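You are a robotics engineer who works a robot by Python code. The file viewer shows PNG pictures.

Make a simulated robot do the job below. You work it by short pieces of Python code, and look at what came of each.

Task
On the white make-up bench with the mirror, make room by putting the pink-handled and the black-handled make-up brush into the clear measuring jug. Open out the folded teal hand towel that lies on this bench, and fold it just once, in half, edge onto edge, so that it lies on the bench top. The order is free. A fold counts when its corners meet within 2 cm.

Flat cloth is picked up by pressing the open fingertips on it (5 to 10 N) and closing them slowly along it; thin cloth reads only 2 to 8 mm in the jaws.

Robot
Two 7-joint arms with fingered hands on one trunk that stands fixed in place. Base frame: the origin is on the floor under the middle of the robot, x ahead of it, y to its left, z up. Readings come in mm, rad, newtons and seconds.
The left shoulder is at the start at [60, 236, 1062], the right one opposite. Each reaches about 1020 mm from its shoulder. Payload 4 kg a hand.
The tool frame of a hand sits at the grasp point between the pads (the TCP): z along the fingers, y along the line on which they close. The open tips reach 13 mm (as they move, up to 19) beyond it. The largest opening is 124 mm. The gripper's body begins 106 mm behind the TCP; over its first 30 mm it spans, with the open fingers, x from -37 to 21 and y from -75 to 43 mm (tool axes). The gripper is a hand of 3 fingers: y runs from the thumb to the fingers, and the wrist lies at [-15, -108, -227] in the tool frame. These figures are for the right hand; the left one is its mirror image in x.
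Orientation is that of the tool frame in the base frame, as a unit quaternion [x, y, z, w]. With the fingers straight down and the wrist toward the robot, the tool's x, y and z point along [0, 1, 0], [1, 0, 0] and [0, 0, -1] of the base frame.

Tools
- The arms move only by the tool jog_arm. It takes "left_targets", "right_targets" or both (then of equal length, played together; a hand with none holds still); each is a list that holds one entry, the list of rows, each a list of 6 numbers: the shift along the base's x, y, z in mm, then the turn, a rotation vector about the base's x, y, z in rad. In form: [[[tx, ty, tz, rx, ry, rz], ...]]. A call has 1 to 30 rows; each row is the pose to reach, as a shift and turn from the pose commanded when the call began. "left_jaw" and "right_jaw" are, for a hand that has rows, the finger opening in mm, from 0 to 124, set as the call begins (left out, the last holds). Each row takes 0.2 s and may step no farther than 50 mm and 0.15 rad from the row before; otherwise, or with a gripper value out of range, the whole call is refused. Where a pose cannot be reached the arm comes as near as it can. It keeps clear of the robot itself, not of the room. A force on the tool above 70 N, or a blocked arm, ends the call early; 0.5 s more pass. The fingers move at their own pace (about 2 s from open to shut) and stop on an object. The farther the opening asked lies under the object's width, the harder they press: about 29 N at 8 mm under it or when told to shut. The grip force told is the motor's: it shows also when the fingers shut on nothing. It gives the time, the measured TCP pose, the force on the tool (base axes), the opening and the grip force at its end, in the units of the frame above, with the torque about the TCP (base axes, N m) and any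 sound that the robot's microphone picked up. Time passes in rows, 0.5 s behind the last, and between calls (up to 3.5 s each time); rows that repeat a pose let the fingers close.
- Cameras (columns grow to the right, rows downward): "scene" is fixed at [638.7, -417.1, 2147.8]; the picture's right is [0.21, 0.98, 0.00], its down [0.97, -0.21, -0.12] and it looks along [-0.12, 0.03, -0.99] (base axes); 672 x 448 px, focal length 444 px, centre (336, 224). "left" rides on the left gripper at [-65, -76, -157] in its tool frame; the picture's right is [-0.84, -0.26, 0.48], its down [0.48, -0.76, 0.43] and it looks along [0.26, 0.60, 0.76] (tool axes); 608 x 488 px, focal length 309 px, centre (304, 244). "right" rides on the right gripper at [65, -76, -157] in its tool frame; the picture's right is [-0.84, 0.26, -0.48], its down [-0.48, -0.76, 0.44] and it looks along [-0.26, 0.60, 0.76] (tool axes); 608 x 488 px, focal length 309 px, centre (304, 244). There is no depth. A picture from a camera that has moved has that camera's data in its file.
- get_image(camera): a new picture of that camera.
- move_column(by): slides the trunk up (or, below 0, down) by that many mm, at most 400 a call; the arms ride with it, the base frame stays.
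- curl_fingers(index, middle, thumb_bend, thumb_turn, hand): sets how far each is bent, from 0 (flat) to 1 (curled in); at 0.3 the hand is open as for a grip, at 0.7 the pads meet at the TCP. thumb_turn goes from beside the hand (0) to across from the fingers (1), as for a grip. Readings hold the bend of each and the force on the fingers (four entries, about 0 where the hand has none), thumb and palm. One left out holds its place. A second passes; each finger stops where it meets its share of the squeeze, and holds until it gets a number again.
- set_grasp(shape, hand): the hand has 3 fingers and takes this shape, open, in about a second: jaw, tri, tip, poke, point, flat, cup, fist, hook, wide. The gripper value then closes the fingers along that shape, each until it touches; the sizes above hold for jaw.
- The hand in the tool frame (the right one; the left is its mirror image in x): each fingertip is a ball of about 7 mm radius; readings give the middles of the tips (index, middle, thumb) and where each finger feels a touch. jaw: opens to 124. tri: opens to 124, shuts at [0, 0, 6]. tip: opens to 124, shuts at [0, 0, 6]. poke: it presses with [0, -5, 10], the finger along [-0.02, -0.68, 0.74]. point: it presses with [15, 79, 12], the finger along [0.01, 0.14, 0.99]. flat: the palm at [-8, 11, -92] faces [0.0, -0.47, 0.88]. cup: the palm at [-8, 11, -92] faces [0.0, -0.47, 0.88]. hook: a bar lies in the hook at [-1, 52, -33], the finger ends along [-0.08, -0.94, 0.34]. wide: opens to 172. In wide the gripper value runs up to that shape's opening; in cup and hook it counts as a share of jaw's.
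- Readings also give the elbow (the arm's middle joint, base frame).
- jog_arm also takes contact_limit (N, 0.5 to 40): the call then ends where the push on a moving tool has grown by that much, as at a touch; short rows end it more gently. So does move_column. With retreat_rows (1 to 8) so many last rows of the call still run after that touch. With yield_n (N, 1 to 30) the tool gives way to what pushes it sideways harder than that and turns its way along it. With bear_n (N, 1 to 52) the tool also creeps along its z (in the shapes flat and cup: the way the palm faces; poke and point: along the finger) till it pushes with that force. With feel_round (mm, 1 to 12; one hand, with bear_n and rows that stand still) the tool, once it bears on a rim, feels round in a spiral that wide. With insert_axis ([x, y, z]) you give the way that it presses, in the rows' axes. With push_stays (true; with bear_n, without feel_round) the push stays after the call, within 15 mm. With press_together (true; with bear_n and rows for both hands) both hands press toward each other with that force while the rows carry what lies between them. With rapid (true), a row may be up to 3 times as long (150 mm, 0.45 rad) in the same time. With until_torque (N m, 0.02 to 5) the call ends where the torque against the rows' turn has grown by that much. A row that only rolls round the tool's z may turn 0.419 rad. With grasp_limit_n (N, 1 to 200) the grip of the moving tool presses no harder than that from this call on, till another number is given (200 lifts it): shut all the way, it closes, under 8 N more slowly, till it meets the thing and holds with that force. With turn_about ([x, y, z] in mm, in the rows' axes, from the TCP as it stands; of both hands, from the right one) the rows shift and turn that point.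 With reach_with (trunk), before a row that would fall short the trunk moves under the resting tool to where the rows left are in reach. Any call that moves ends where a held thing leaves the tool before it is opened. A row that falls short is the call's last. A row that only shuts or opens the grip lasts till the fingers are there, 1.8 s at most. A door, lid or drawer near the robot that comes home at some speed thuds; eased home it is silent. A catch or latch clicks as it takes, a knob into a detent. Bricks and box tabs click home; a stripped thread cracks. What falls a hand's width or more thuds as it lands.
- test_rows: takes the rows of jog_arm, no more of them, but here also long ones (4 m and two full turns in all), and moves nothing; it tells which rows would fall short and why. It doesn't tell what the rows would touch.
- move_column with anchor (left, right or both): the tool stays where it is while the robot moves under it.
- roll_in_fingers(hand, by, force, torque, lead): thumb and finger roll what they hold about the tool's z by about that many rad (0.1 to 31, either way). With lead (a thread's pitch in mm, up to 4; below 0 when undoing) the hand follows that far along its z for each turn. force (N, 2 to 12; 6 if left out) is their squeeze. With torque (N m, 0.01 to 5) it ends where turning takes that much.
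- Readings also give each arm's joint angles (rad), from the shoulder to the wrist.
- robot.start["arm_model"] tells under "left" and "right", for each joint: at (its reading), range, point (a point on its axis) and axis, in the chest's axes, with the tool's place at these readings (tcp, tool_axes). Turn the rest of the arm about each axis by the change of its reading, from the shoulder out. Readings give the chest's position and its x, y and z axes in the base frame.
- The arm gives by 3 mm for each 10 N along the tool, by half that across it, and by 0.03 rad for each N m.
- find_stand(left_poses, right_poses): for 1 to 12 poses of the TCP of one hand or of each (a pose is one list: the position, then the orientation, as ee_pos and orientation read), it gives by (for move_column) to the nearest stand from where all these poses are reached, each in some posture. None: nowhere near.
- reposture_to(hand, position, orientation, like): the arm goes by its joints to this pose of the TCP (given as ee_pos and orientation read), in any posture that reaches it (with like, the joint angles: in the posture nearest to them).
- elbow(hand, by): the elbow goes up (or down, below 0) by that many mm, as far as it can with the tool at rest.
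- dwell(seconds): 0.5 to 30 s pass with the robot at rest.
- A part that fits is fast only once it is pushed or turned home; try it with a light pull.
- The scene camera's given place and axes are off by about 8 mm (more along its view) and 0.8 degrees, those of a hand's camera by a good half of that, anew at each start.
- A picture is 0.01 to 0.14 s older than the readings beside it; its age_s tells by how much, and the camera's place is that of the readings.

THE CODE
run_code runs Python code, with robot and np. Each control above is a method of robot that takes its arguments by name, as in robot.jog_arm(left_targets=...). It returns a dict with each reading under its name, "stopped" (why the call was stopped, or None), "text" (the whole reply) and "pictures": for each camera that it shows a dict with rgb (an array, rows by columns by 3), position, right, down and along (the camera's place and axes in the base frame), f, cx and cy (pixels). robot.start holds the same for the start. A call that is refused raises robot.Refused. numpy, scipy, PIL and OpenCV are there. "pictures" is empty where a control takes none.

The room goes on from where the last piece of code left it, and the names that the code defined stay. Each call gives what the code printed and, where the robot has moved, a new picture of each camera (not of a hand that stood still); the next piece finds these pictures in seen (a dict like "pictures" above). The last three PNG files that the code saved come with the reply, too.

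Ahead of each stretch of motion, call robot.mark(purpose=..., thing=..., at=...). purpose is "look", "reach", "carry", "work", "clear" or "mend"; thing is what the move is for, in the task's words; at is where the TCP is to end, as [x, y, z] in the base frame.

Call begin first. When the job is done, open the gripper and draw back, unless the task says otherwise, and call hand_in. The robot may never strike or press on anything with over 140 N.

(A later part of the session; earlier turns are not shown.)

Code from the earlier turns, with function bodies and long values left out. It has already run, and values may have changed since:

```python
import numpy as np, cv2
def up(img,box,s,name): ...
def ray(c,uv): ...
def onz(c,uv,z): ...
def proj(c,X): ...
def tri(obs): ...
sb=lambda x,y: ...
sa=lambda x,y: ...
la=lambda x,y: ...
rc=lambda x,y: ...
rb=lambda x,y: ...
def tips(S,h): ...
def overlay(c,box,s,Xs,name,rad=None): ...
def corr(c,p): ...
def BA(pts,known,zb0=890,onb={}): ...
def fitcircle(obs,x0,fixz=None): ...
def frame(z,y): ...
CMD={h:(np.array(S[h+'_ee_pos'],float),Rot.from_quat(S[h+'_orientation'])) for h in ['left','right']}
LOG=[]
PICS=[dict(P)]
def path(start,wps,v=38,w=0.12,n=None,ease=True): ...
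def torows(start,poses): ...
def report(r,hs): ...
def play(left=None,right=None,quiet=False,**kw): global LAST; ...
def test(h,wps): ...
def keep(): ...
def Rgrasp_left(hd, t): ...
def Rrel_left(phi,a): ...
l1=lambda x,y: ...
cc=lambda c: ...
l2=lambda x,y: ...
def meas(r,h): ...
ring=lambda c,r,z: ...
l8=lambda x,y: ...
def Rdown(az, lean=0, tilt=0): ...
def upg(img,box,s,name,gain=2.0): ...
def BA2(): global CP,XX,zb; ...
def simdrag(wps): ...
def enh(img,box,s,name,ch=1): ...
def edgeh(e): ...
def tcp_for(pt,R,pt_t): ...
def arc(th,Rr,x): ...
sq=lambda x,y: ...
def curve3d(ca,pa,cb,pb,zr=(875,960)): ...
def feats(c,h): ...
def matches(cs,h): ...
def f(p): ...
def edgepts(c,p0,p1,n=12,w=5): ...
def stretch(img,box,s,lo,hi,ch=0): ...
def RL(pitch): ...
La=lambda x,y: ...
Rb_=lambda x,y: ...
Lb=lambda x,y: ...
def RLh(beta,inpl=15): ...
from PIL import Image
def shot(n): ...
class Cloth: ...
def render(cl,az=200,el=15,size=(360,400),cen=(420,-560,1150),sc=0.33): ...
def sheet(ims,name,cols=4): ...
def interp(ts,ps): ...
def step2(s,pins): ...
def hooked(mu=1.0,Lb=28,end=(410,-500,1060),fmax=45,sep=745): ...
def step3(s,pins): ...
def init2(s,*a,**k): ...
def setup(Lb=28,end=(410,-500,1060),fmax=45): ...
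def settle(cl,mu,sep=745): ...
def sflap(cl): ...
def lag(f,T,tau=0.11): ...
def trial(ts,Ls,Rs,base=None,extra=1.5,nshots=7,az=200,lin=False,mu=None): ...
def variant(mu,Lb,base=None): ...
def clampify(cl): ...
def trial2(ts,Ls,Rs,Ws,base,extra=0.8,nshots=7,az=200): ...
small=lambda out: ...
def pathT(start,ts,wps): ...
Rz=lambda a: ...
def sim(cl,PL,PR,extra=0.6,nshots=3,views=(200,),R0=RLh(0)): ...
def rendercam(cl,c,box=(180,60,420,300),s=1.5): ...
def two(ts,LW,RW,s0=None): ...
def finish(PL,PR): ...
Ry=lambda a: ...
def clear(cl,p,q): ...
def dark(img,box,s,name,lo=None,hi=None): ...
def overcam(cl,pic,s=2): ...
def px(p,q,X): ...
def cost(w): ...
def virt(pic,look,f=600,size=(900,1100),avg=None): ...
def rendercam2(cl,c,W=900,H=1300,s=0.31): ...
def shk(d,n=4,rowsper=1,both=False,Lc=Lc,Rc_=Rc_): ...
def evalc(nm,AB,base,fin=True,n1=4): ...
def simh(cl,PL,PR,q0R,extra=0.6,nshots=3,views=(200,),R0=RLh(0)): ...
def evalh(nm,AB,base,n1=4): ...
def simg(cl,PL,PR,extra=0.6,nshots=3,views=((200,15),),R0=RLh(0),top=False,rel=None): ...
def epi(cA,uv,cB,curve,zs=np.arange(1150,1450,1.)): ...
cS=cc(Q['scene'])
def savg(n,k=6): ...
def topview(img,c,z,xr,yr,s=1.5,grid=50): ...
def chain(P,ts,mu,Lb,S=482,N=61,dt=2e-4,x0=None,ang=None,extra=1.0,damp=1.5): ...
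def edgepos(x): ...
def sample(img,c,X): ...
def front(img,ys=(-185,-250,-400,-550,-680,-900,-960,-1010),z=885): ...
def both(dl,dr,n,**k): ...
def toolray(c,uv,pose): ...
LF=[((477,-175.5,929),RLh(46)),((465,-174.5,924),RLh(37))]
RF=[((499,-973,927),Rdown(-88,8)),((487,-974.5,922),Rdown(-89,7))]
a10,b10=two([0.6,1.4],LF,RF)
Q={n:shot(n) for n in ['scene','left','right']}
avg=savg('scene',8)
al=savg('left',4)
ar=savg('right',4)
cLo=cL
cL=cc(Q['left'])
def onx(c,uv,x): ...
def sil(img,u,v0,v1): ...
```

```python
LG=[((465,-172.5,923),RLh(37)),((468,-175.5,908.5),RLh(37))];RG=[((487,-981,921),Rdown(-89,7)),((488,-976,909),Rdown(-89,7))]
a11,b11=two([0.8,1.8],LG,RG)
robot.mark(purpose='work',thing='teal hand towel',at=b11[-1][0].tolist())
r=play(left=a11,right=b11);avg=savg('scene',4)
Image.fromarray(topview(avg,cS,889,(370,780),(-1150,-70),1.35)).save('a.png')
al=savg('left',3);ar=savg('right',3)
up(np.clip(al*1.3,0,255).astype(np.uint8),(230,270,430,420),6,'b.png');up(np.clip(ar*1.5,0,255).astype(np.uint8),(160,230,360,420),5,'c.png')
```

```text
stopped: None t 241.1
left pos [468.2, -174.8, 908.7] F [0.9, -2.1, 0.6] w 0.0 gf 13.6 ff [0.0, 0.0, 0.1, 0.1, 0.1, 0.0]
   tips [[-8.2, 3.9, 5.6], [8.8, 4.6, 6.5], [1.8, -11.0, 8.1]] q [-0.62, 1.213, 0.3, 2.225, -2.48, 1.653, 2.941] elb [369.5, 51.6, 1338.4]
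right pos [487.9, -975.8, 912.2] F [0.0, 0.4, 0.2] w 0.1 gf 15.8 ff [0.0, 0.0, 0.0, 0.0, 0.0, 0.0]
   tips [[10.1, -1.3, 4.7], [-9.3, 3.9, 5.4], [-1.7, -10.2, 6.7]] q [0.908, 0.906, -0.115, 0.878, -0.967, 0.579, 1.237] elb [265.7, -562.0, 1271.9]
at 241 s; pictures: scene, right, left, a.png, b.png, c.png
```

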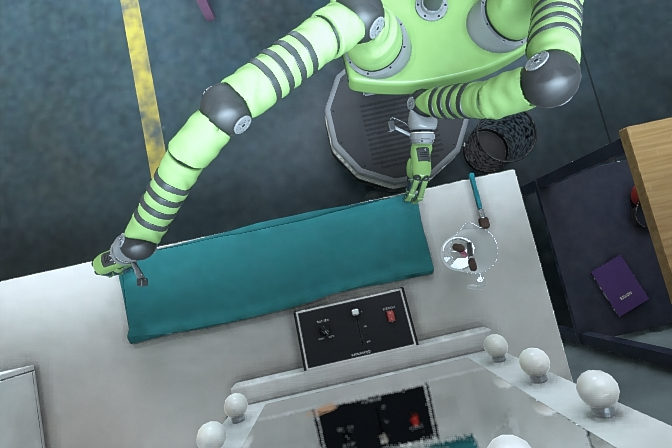

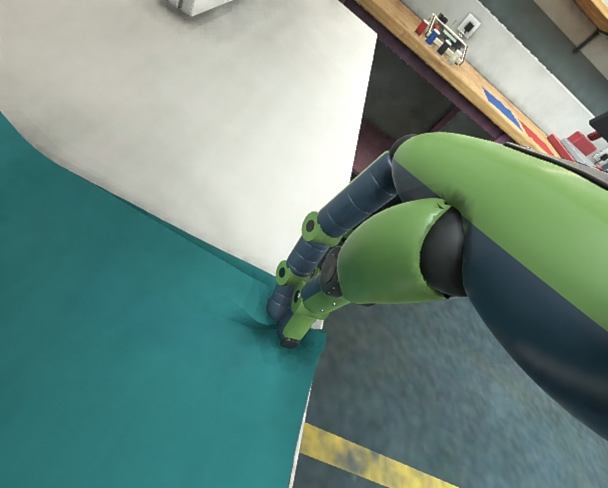

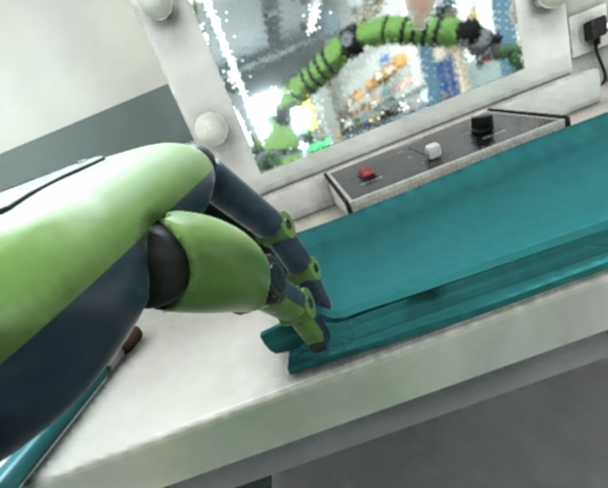

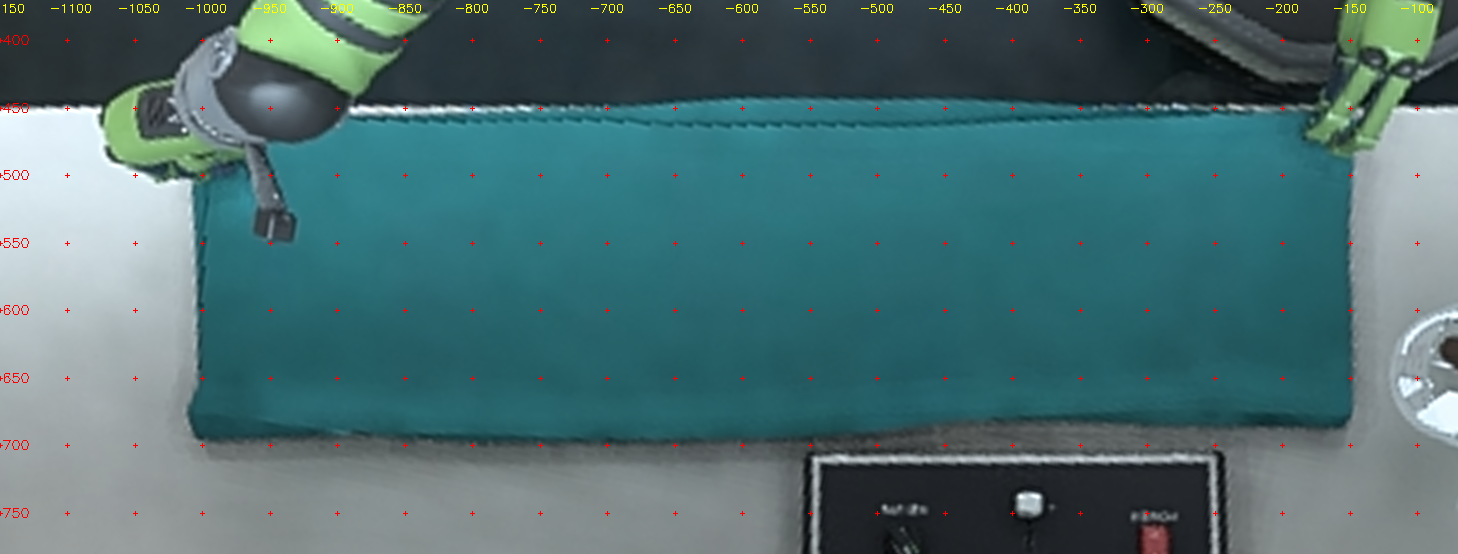

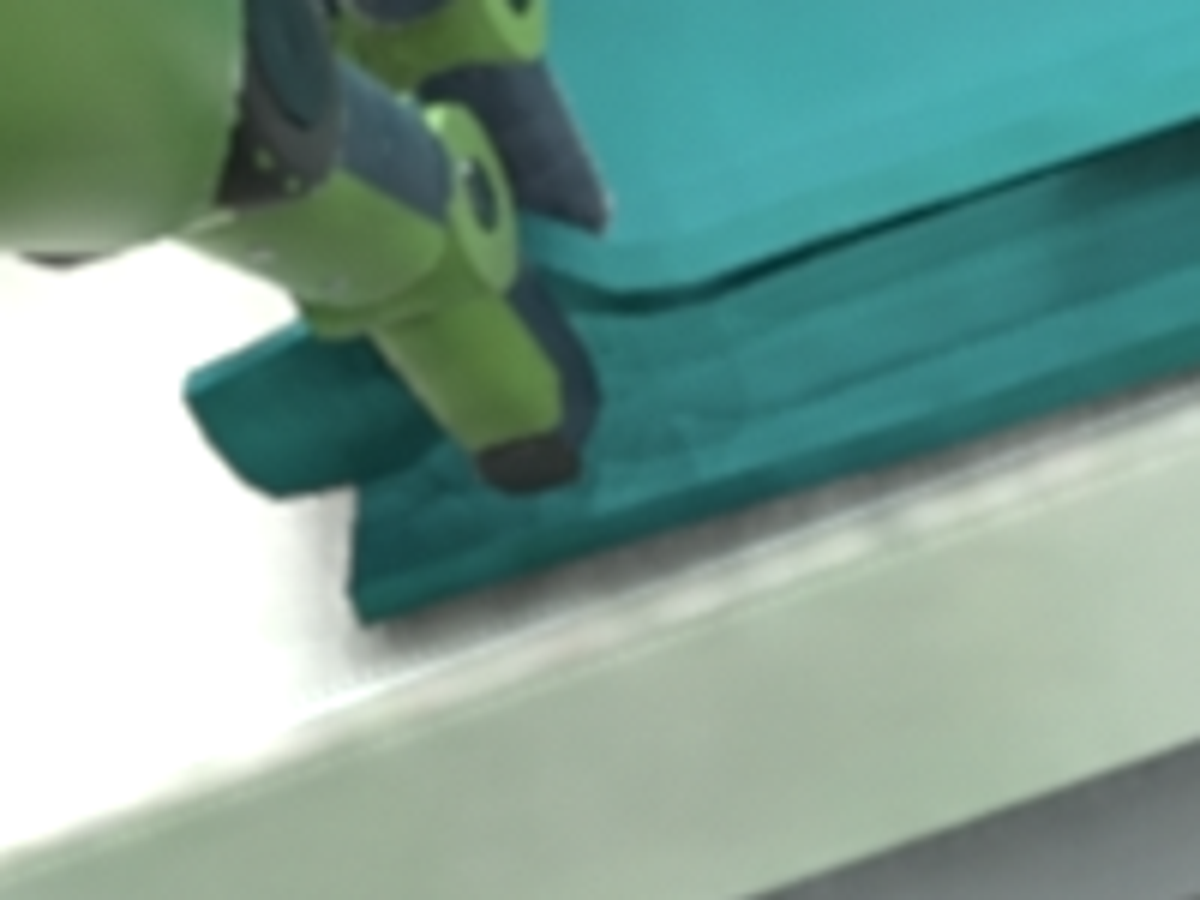

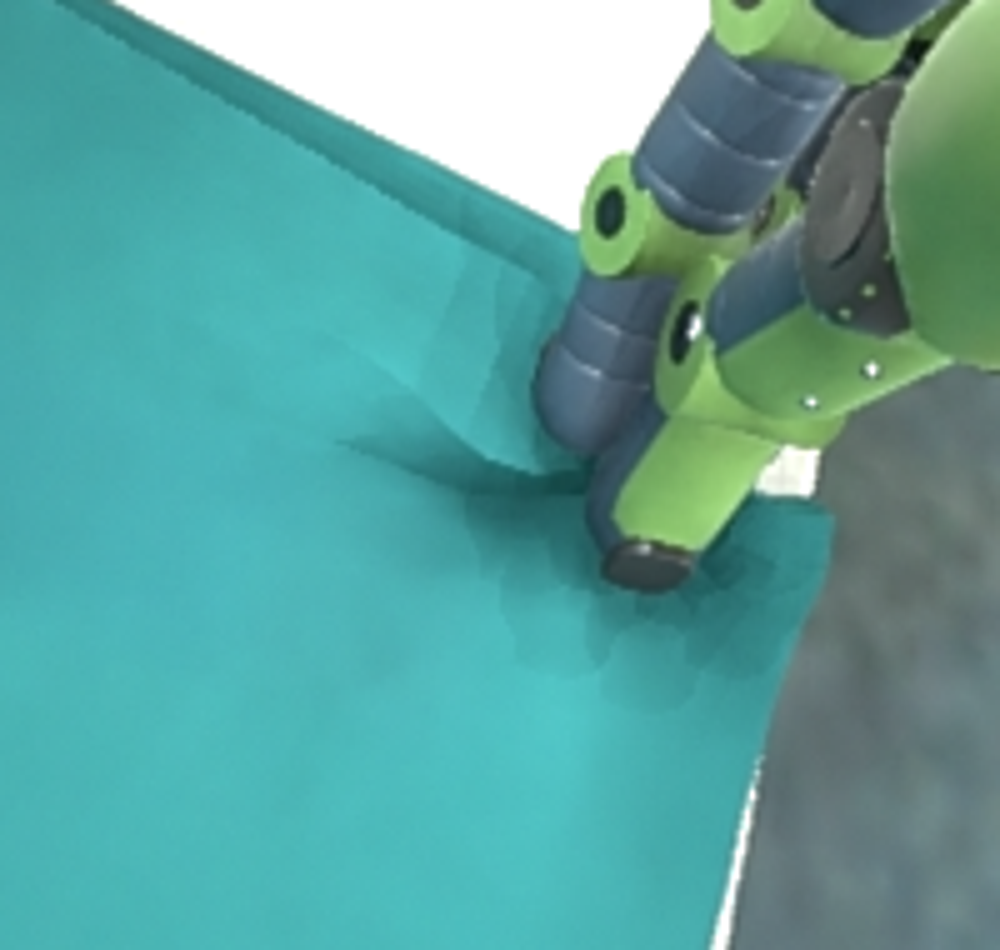

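```python
robot.mark(purpose='clear',thing='teal hand towel',at=CMD['right'][0].tolist())
r=robot.curl_fingers(hand='right',index=0.5,middle=0.5);LOG.append(r);report(r,['right'])
ar=savg('right',3);up(np.clip(ar*1.5,0,255).astype(np.uint8),(160,180,400,420),5,'c.png')
```

```text
stopped: None t 242.4
right pos [487.2, -975.4, 911.7] F [-0.2, -0.8, 0.3] w 0.1 gf 0.0 ff [0.0, 0.0, 0.0, 0.1, 0.0, 0.1]
   tips [[9.3, 23.6, 7.5], [-8.7, 29.7, 5.5], [0.3, 10.2, 5.4]] q [0.908, 0.906, -0.115, 0.878, -0.967, 0.579, 1.237] elb [262.4, -562.8, 1268.4]
at 242 s; pictures: scene, c.png
```

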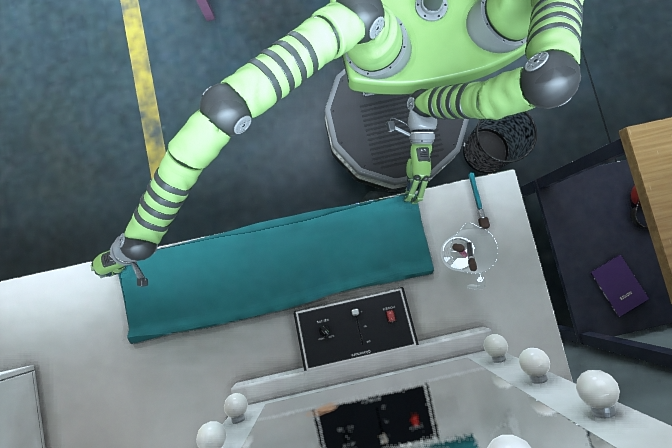

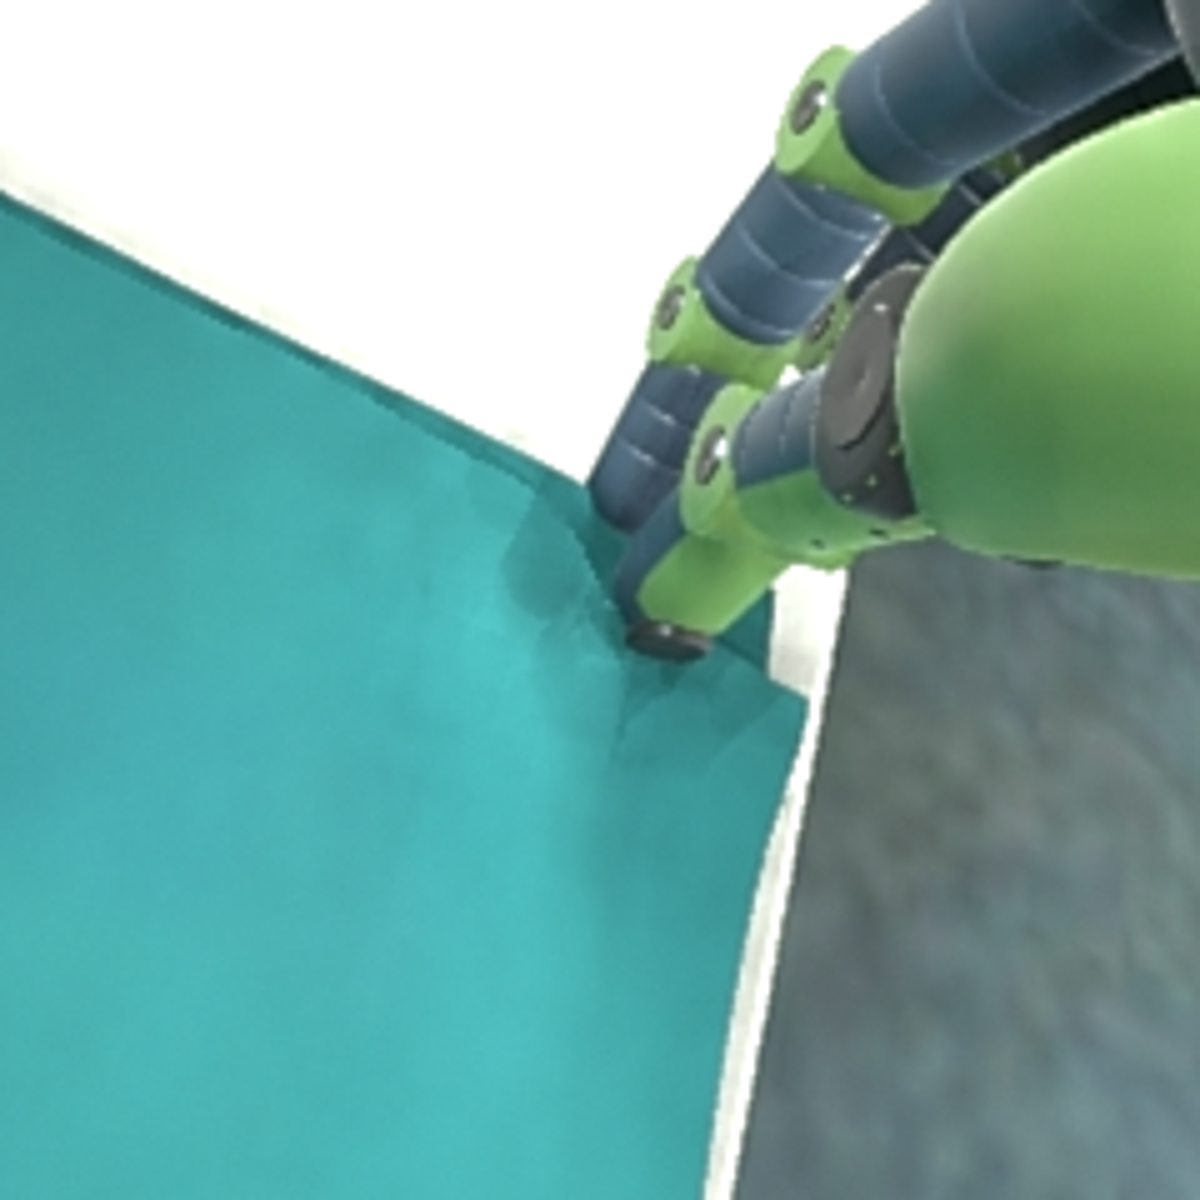

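```python
pr_=shot('right');cRr=cc(pr_)
for nm,uv in [('L1',(808,703)),('edge a',(720,650)),('edge b',(610,600)),('edge c',(560,520)),('edge d',(470,460)),('low edge',(770,670)),('low edge',(772,590)),('low short',(585,487)),('low short',(300,350))]:
    uv=np.array(uv)/5+[160,180]-0.4;print(nm,[np.round(onz(cRr,uv,z)[:2],1) for z in ((891,896,901) if nm[0]!='l' else (886,))])
Image.fromarray(topview(np.clip(ar*1.5,0,255),cRr,891,(430,570),(-1040,-900),7,10)).save('a.png')
enh(ar,(240,250,350,370),9,'b.png')
```

```text
L1 [array([ 460.6, -991.6]), array([ 463.2, -988.2]), array([ 465.9, -984.8])]
edge a [array([ 475.3, -992.5]), array([ 477.5, -989.1]), array([ 479.8, -985.7])]
edge b [array([ 492.5, -991.3]), array([ 494.2, -987.9]), array([ 495.9, -984.5])]
edge c [array([ 502.7, -998.8]), array([ 504.1, -995.2]), array([ 505.4, -991.6])]
edge d [array([  517.1, -1000.4]), array([ 518. , -996.7]), array([ 519., -993.])]
low edge [array([ 464.9, -996.9])]
low edge [array([  467.4, -1009.4])]
low short [array([  499.4, -1009.4])]
low short [array([  543. , -1006.5])]
at 242 s; pictures: a.png, b.png
```

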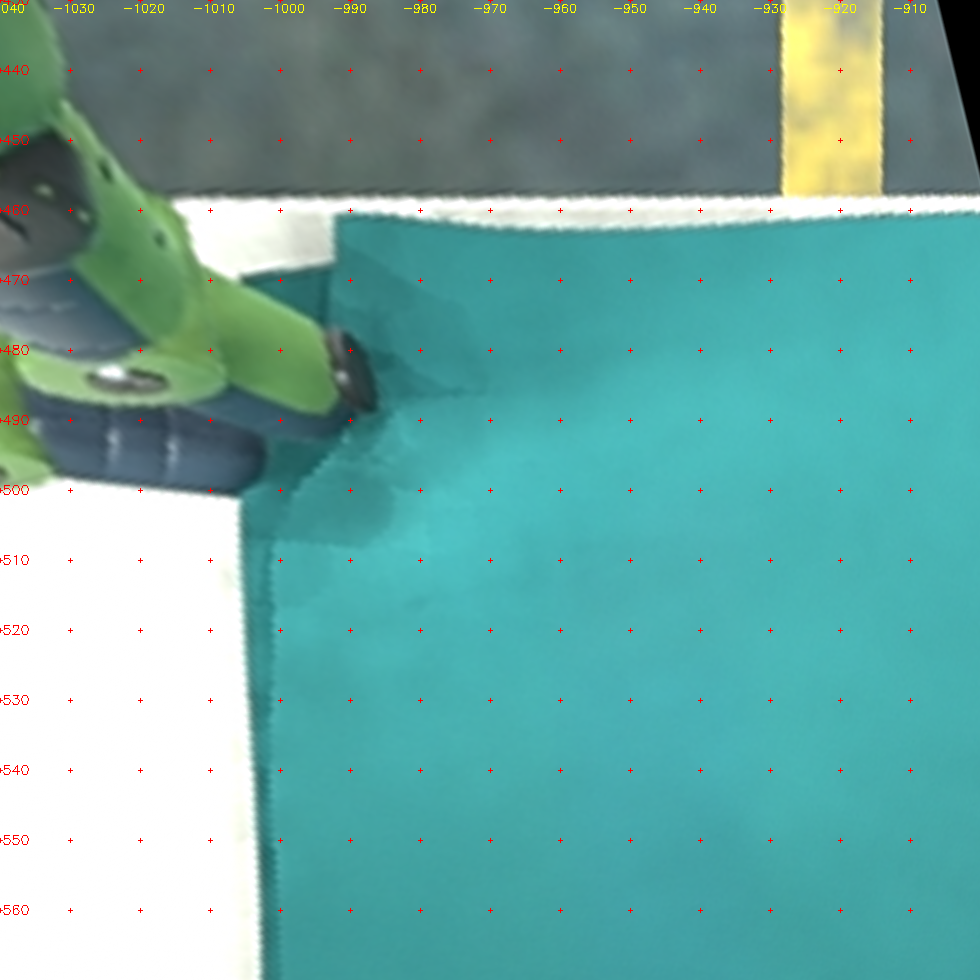

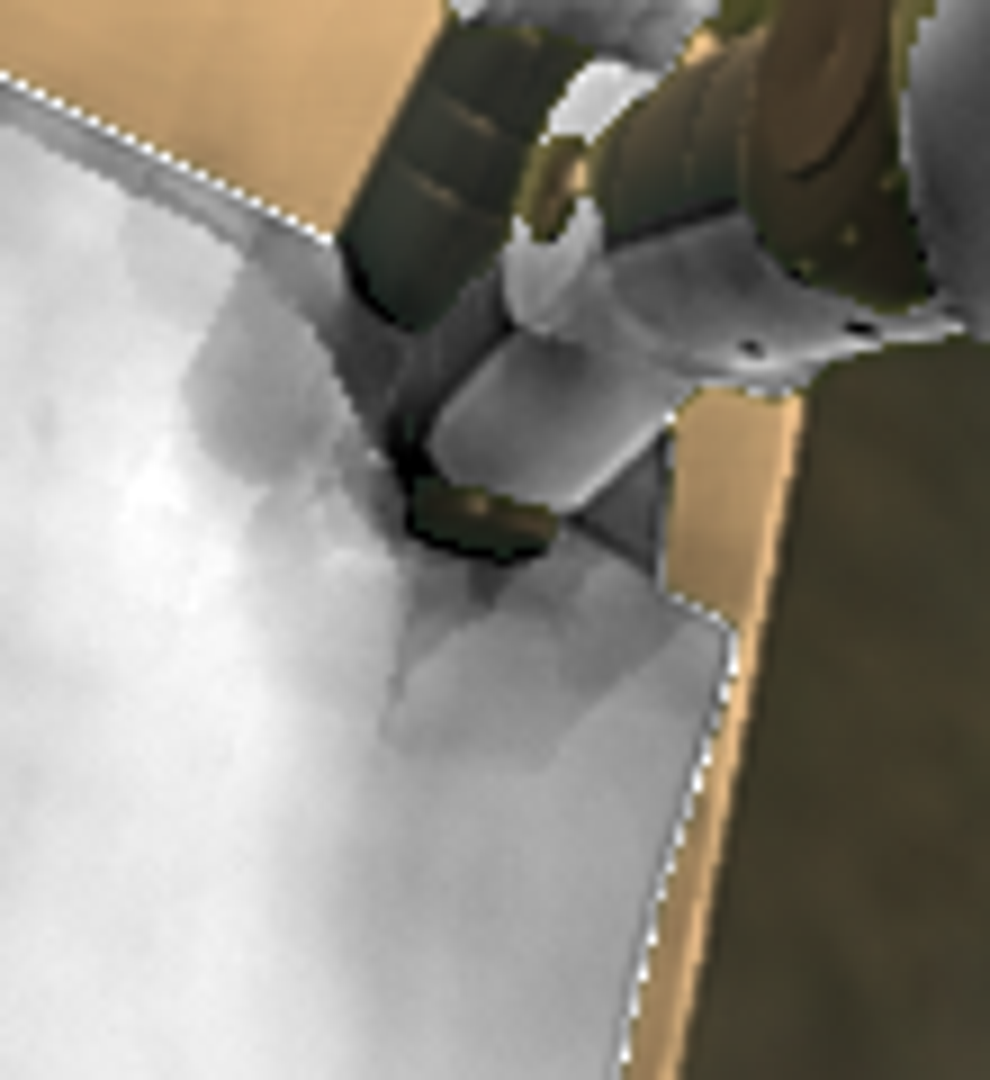

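```python
CMD['right']=meas(r,'right') if np.linalg.norm(meas(r,'right')[0]-CMD['right'][0])>6 else CMD['right']
qG=Rdown(-25,48)
pv=pathT(CMD['right'],[0.6,2.6],[((486,-977,945),Rdown(-86,9)),((440,-985,945),qG)])
t=robot.test_rows(right_targets=[torows(CMD['right'],pv)])['text'];print(t)
if t.startswith('every'):
    robot.mark(purpose='mend',thing='teal hand towel',at=pv[-1][0].tolist())
    r=play(right=pv);avg=savg('scene',6);ar=savg('right',4)
    Image.fromarray(topview(avg,cS,889,(400,720),(-1080,-820),3,20)).save('a.png')
    up(np.clip(ar*1.4,0,255).astype(np.uint8),(150,260,420,488),5,'c.png')
```

```text
max step 14.5 0.148
every row is in reach
right fingertips at the last pose, as now bent (base frame): [[463.0, -985.0, 960.0], [457.0, -1003.0, 965.0], [450.0, -988.0, 951.0]]
stopped: None t 246.1
right pos [440.8, -984.2, 947.2] F [-0.7, -0.9, -0.2] w 13.0 gf 0.0 ff [0.1, 0.0, 0.0, 0.0, 0.0, 0.0]
   tips [[6.9, 37.7, 5.0], [-10.0, 37.6, 5.4], [2.5, 11.4, 5.2]] q [0.85, 1.147, -1.112, 1.143, -0.487, -1.407, 1.044] elb [276.0, -567.6, 1197.2]
at 246 s; pictures: scene, right, a.png, c.png
```

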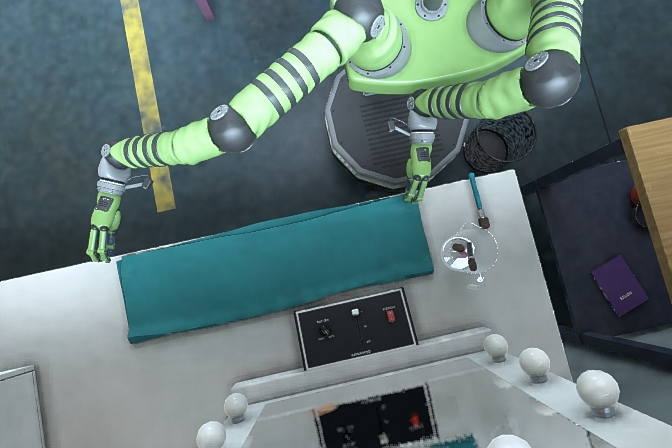

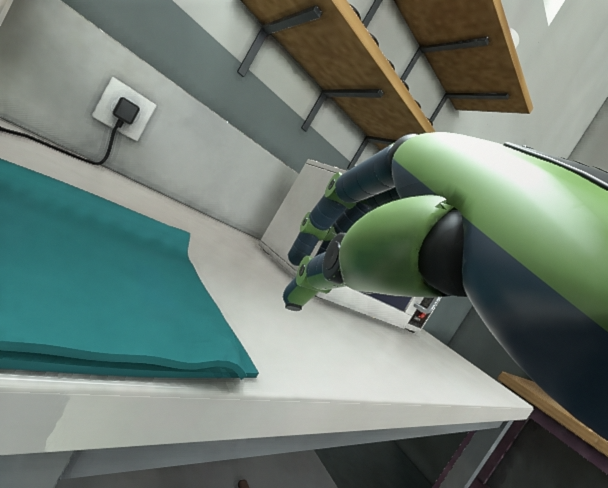

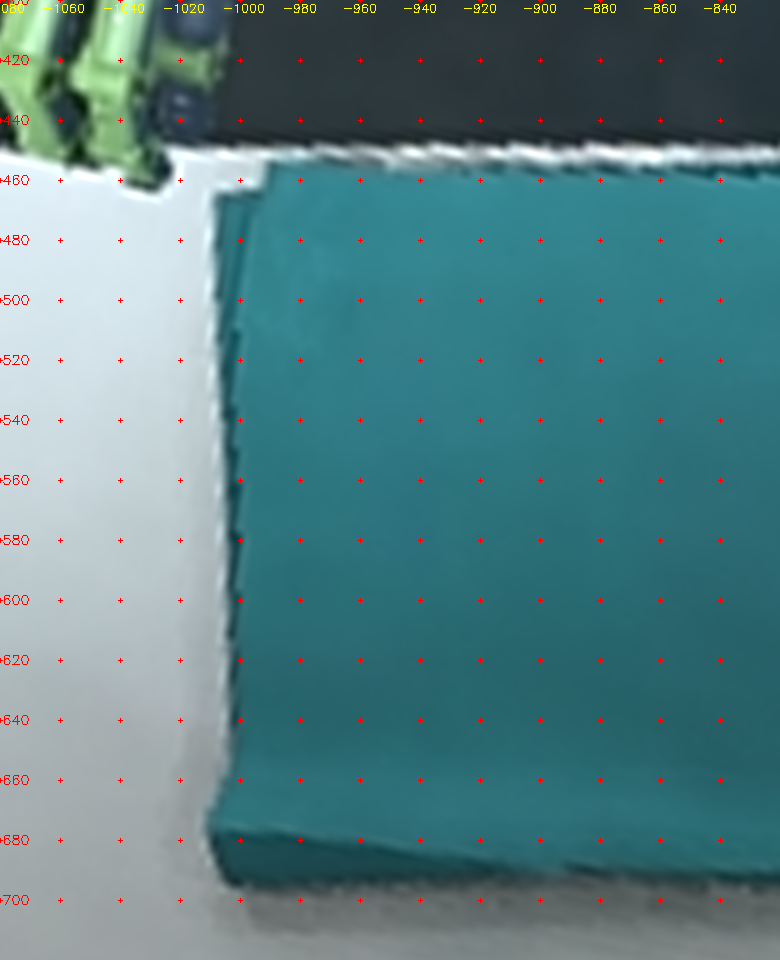

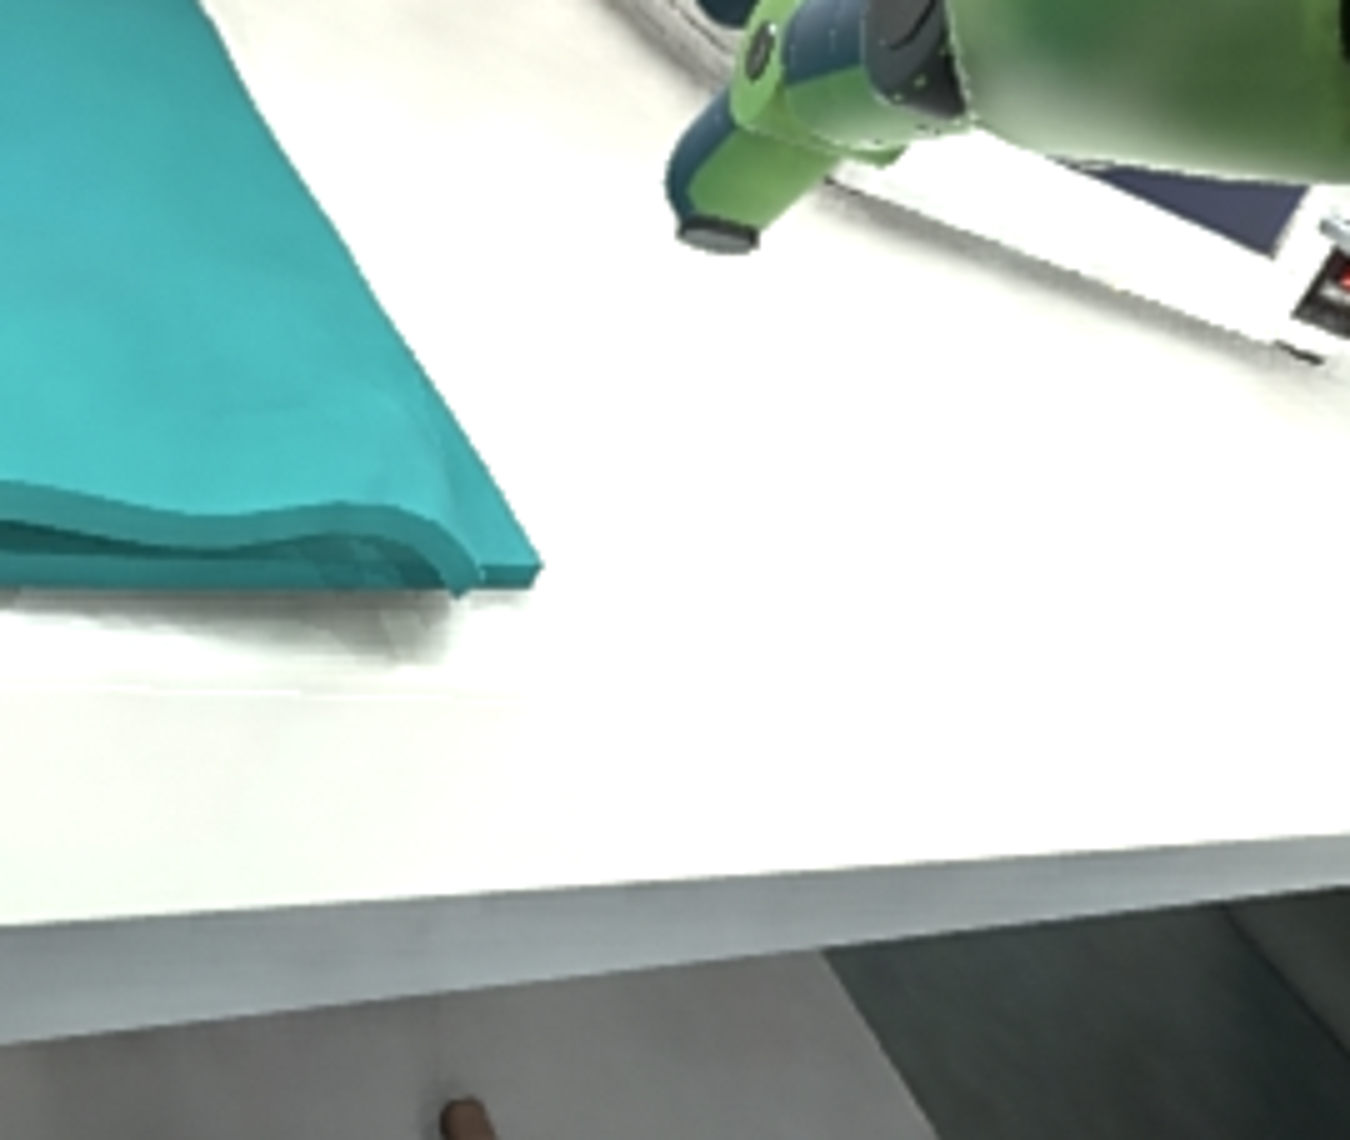

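```python
P=keep();pr_=shot('right');cRr=cc(pr_)
f5=lambda uv:np.array(uv)/5+[150,260]-0.4
print('L2',onz(cRr,f5((542,567)),886),onz(cRr,f5((532,588)),881),'low edge',onz(cRr,f5((300,589)),881),onz(cRr,f5((20,589)),881))
print('bench edge',onz(cRr,f5((300,693)),879))
for uv in [(0,518),(100,535),(200,548),(280,542),(340,535),(400,545),(460,598),(482,578),(340,503)]:
    print(uv,[np.round(onx(cRr,f5(uv),x),1) for x in (453,457)])
X,e=tri([(cRr,f5((482,578))),(cS,proj(cS,(453.5,-991.5,889)))]);print(X,e)
im,vc2=virt(pr_,(460,-950,890),f=1500,size=(1300,600),avg=ar);Image.fromarray(np.clip(im*1.2,0,255).astype(np.uint8)).save('a.png')
for L_ in LOG[-60:]:
    if 'right_fingertips' in L_ and L_.get('right_width',0)>5: print(L_['right_width'],L_['right_fingertips'])
print(r['text'])
```

```text
L2 [  466.40861978 -1006.81585351   886.        ] [  468.2997663  -1009.18759445   881.        ] low edge [ 463.89406736 -969.54808511  881.        ] [ 460.08109167 -933.57122059  881.        ]
bench edge [ 448.64664166 -965.55483367  879.        ]
(0, 518) [array([ 453. , -923.8,  894.8]), array([ 457. , -925.8,  891.8])]
(100, 535) [array([ 453. , -934.7,  894. ]), array([ 457., -937.,  891.])]
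(200, 548) [array([ 453. , -946.3,  893.6]), array([ 457. , -949. ,  890.6])]
(280, 542) [array([ 453. , -955.2,  895.4]), array([ 457. , -958.2,  892.5])]
(340, 535) [array([ 453. , -962.2,  897.2]), array([ 457. , -965.3,  894.3])]
(400, 545) [array([ 453. , -970.8,  896.8]), array([ 457. , -974.1,  893.9])]
(460, 598) [array([ 453. , -983.7,  890.2]), array([ 457. , -987.4,  887.1])]
(482, 578) [array([ 453. , -985.2,  893.4]), array([ 457. , -989. ,  890.4])]
(340, 503) [array([ 453. , -959.8,  901.4]), array([ 457. , -962.8,  898.6])]
[ 454.75904807 -988.57388012  892.20162065] [[2.3, 0.0], [0.6, 0.2]]
123.9 [[8.5, 68.8, 5.2], [-9.2, 68.8, 5.0], [0.1, -69.0, 2.4]]
123.9 [[8.5, 68.8, 5.2], [-9.2, 68.8, 5.0], [0.1, -69.0, 2.4]]
63.5 [[7.7, 39.1, 4.9], [-9.3, 38.7, 5.1], [-0.3, -40.0, 6.1]]
63.5 [[7.7, 39.1, 4.9], [-9.3, 38.7, 5.1], [-0.3, -40.0, 6.1]]
62.8 [[7.7, 39.1, 4.9], [-9.3, 38.7, 5.1], [-0.3, -40.0, 6.1]]
9.9 [[8.7, 15.5, 4.1], [-8.8, 16.0, 3.0], [-0.4, -6.0, 6.4]]
10.6 [[6.9, 13.7, 3.9], [-8.8, 14.5, 4.3], [-0.6, -6.1, 7.8]]
62.5 [[7.9, 36.9, 5.3], [-8.5, 37.2, 5.3], [0.5, -39.8, 7.3]]
51.2 [[7.6, 32.4, 4.7], [-9.1, 31.9, 4.6], [0.0, -32.5, 8.0]]
45.5 [[8.3, 28.1, 5.3], [-9.1, 31.0, 4.8], [0.1, -28.8, 8.6]]
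28.5 [[7.6, 20.4, 5.1], [-8.4, 23.3, 4.2], [0.1, -20.8, 7.7]]
8.4 [[8.4, 10.2, 3.6], [-9.0, 12.1, 3.5], [0.6, -8.2, 7.6]]
70.4 [[7.8, 42.2, 4.7], [-8.6, 42.1, 4.9], [0.4, -43.8, 5.6]]
36.8 [[7.9, 25.3, 4.7], [-8.8, 24.3, 3.9], [0.6, -27.0, 9.1]]
5.3 [[7.1, 6.3, 3.1], [-8.3, 8.8, 2.6], [-0.3, -5.0, 8.5]]
40.0 [[8.1, 27.3, 5.1], [-8.8, 27.2, 5.2], [-0.2, -27.4, 8.3]]
40.0 [[8.1, 27.3, 5.1], [-8.8, 27.2, 5.2], [-0.2, -27.4, 8.3]]
28.0 [[8.0, 19.8, 4.9], [-8.7, 21.6, 4.6], [-0.1, -21.6, 8.0]]
27.8 [[8.0, 19.8, 4.9], [-8.7, 21.6, 4.6], [-0.1, -21.6, 8.0]]
26.8 [[7.9, 19.8, 4.9], [-8.9, 21.0, 4.3], [-0.3, -21.2, 8.5]]
32.0 [[7.9, 23.9, 4.6], [-8.6, 23.6, 4.8], [-0.7, -23.6, 8.3]]
31.3 [[8.6, 21.5, 4.9], [-8.6, 23.6, 4.8], [-0.3, -23.7, 8.3]]
13.0 [[6.9, 37.7, 5.0], [-10.0, 37.6, 5.4], [2.5, 11.4, 5.2]]
clock: 246.1
left_ee_pos: [468.4, -174.8, 908.6]
left_orientation: [0.693, 0.637, 0.137, 0.31]
left_wrist_force: [-0.1, -0.5, -0.3]
left_moment: [-0.01, -0.02, 0.0]
left_width: 0.0
left_grasp_force: 14.6
left_shape: jaw
left_bend: [0.71, 0.7, 0.67, 1.0]
left_finger forces: [0.1, 0.0, 0.0, 0.1, 0.0, 0.1]
left_fingertips: [[-8.2, 3.9, 5.6], [8.8, 4.6, 6.5], [1.8, -11.0, 8.1]]
left_joint angles: [-0.62, 1.215, 0.3, 2.225, -2.482, 1.651, 2.941]
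left_elbow: [369.5, 51.6, 1338.4]
right_ee_pos: [440.8, -984.2, 947.2]
right_orientation: [0.771, 0.49, 0.218, 0.343]
right_wrist_force: [-0.7, -0.9, -0.2]
right_moment: [-0.03, 0.0, -0.01]
right_width: 13.0
right_grasp_force: 0.0
right_shape: fingers
right_bend: [0.5, 0.5, 0.78, 1.0]
right_finger forces: [0.1, 0.0, 0.0, 0.0, 0.0, 0.0]
right_fingertips: [[6.9, 37.7, 5.0], [-10.0, 37.6, 5.4], [2.5, 11.4, 5.2]]
right_joint angles: [0.85, 1.147, -1.112, 1.143, -0.487, -1.407, 1.044]
right_elbow: [276.0, -567.6, 1197.2]
right joints allow a turn about the tool's z of: [3.316, -0.873]
trunk travel left (down, up): [-524.0, 66.0]
chest position: [1.6, -3.7, 1159.0]
chest axes: [[1.0, 0.0001, -0.0016], [-0.0001, 1.0, 0.0025], [0.0016, -0.0025, 1.0]]
at 246 s; pictures: a.png
```

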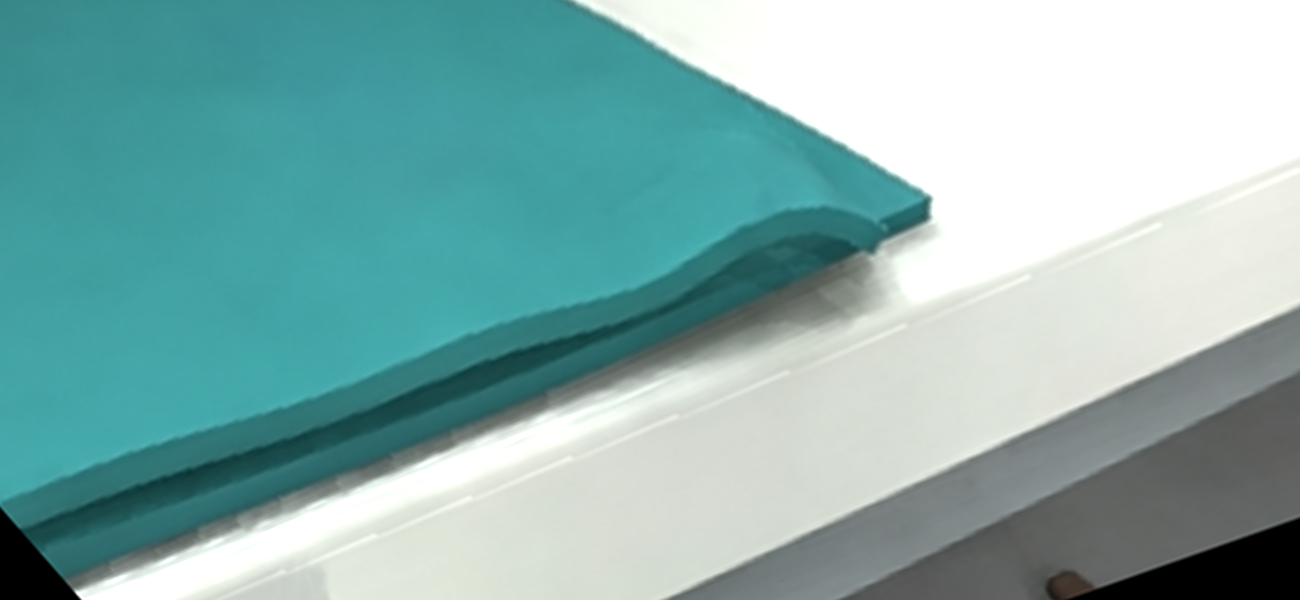

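```python
qG=Rdown(-20,55);TH=np.array([0,-19.5,8.])
tp=lambda X:np.array(X,float)-qG.apply(TH)
pv=pathT(CMD['right'],[1.0,1.6],[(tp((432,-966,897)),qG),(tp((439,-966,888.5)),qG)])
t=robot.test_rows(right_targets=[torows(CMD['right'],pv+[(tp((468,-985,894)),qG)])])['text'];print(t)
if t.startswith('every'):
    robot.mark(purpose='mend',thing='teal hand towel',at=tp((466,-966,894.5)).tolist())
    r=play(right=pv,right_jaw=24,grasp_limit_n=11);m=meas(r,'right');print('thumb',m[0]+m[1].apply(r['right_fingertips'][2]))
    ar=savg('right',4);up(np.clip(ar*1.3,0,255).astype(np.uint8),(180,250,400,430),6,'c.png')
```

```text
max step 9.7 0.04
every row is in reach
right fingertips at the last pose, as now bent (base frame): [[500.0, -987.0, 945.0], [494.0, -1003.0, 945.0], [483.0, -988.0, 923.0]]
stopped: None t 248.0
right pos [442.8, -966.2, 910.5] F [0.6, -0.3, -0.1] w 23.3 gf 0.1 ff [0.0, 0.0, 0.0, 0.0, 0.0, 0.0]
   tips [[8.5, 19.5, 5.0], [-8.7, 18.4, 5.3], [0.1, -19.2, 7.1]] q [0.935, 1.236, -1.025, 1.054, -0.415, -1.543, 0.956] elb [261.2, -583.3, 1152.5]
thumb [ 437.87232889 -964.42891979  890.71006993]
at 248 s; pictures: scene, right, c.png
```

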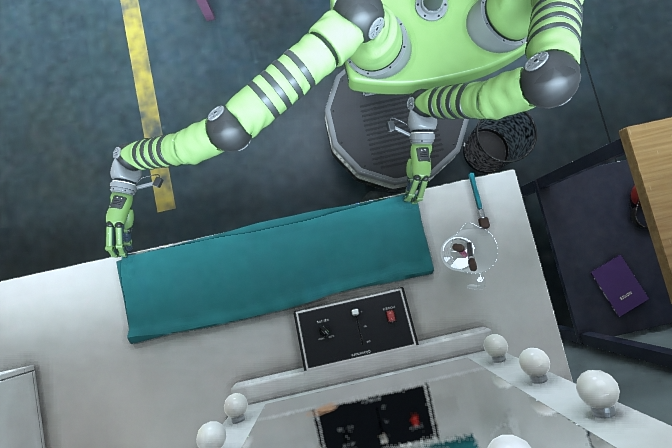

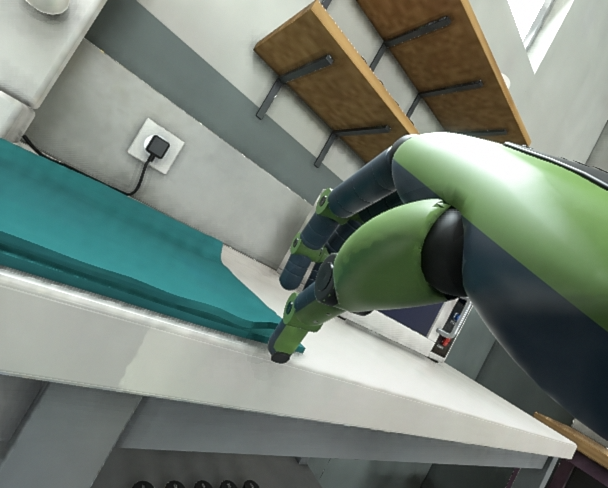

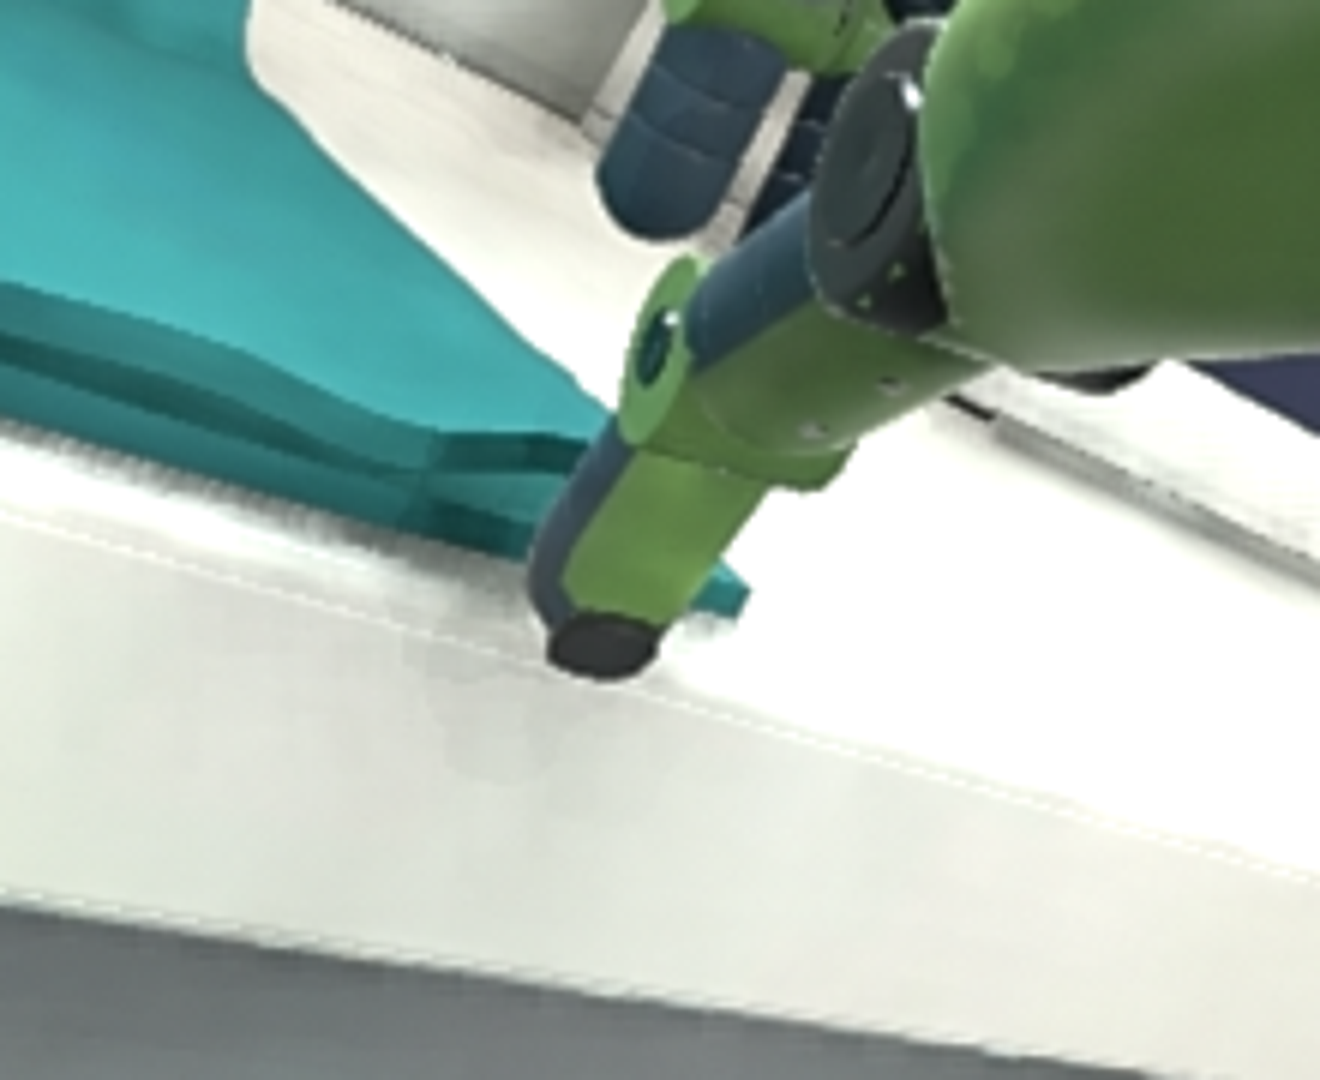

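```python
off=np.array([1.1,-1.6,-2.2])
pv=pathT(CMD['right'],[0.8,1.2,1.8],[(tp(off+(452,-965,890.5)),qG),(tp(off+(457.5,-965,894.5)),qG),(tp(off+(467,-965,895.2)),qG)])
r=play(right=pv);m=meas(r,'right');print('thumb',m[0]+m[1].apply(r['right_fingertips'][2]))
ar=savg('right',4);up(np.clip(ar*1.3,0,255).astype(np.uint8),(180,250,400,430),6,'c.png')
avg=savg('scene',6);Image.fromarray(topview(avg,cS,889,(400,600),(-1080,-820),3,20)).save('a.png')
```

```text
max step 4.5 0.0
stopped: None t 250.1
right pos [472.6, -967.5, 914.8] F [0.0, -0.2, 0.5] w 23.3 gf 0.2 ff [0.1, 0.0, 0.0, 0.0, 0.0, 0.0]
   tips [[8.5, 19.5, 5.0], [-8.7, 18.4, 5.3], [0.1, -19.2, 7.1]] q [0.906, 1.248, -1.042, 1.016, -0.391, -1.487, 0.972] elb [269.0, -571.8, 1150.8]
thumb [ 467.67232889 -965.72891979  895.01006993]
at 250 s; pictures: scene, right, c.png, a.png
```

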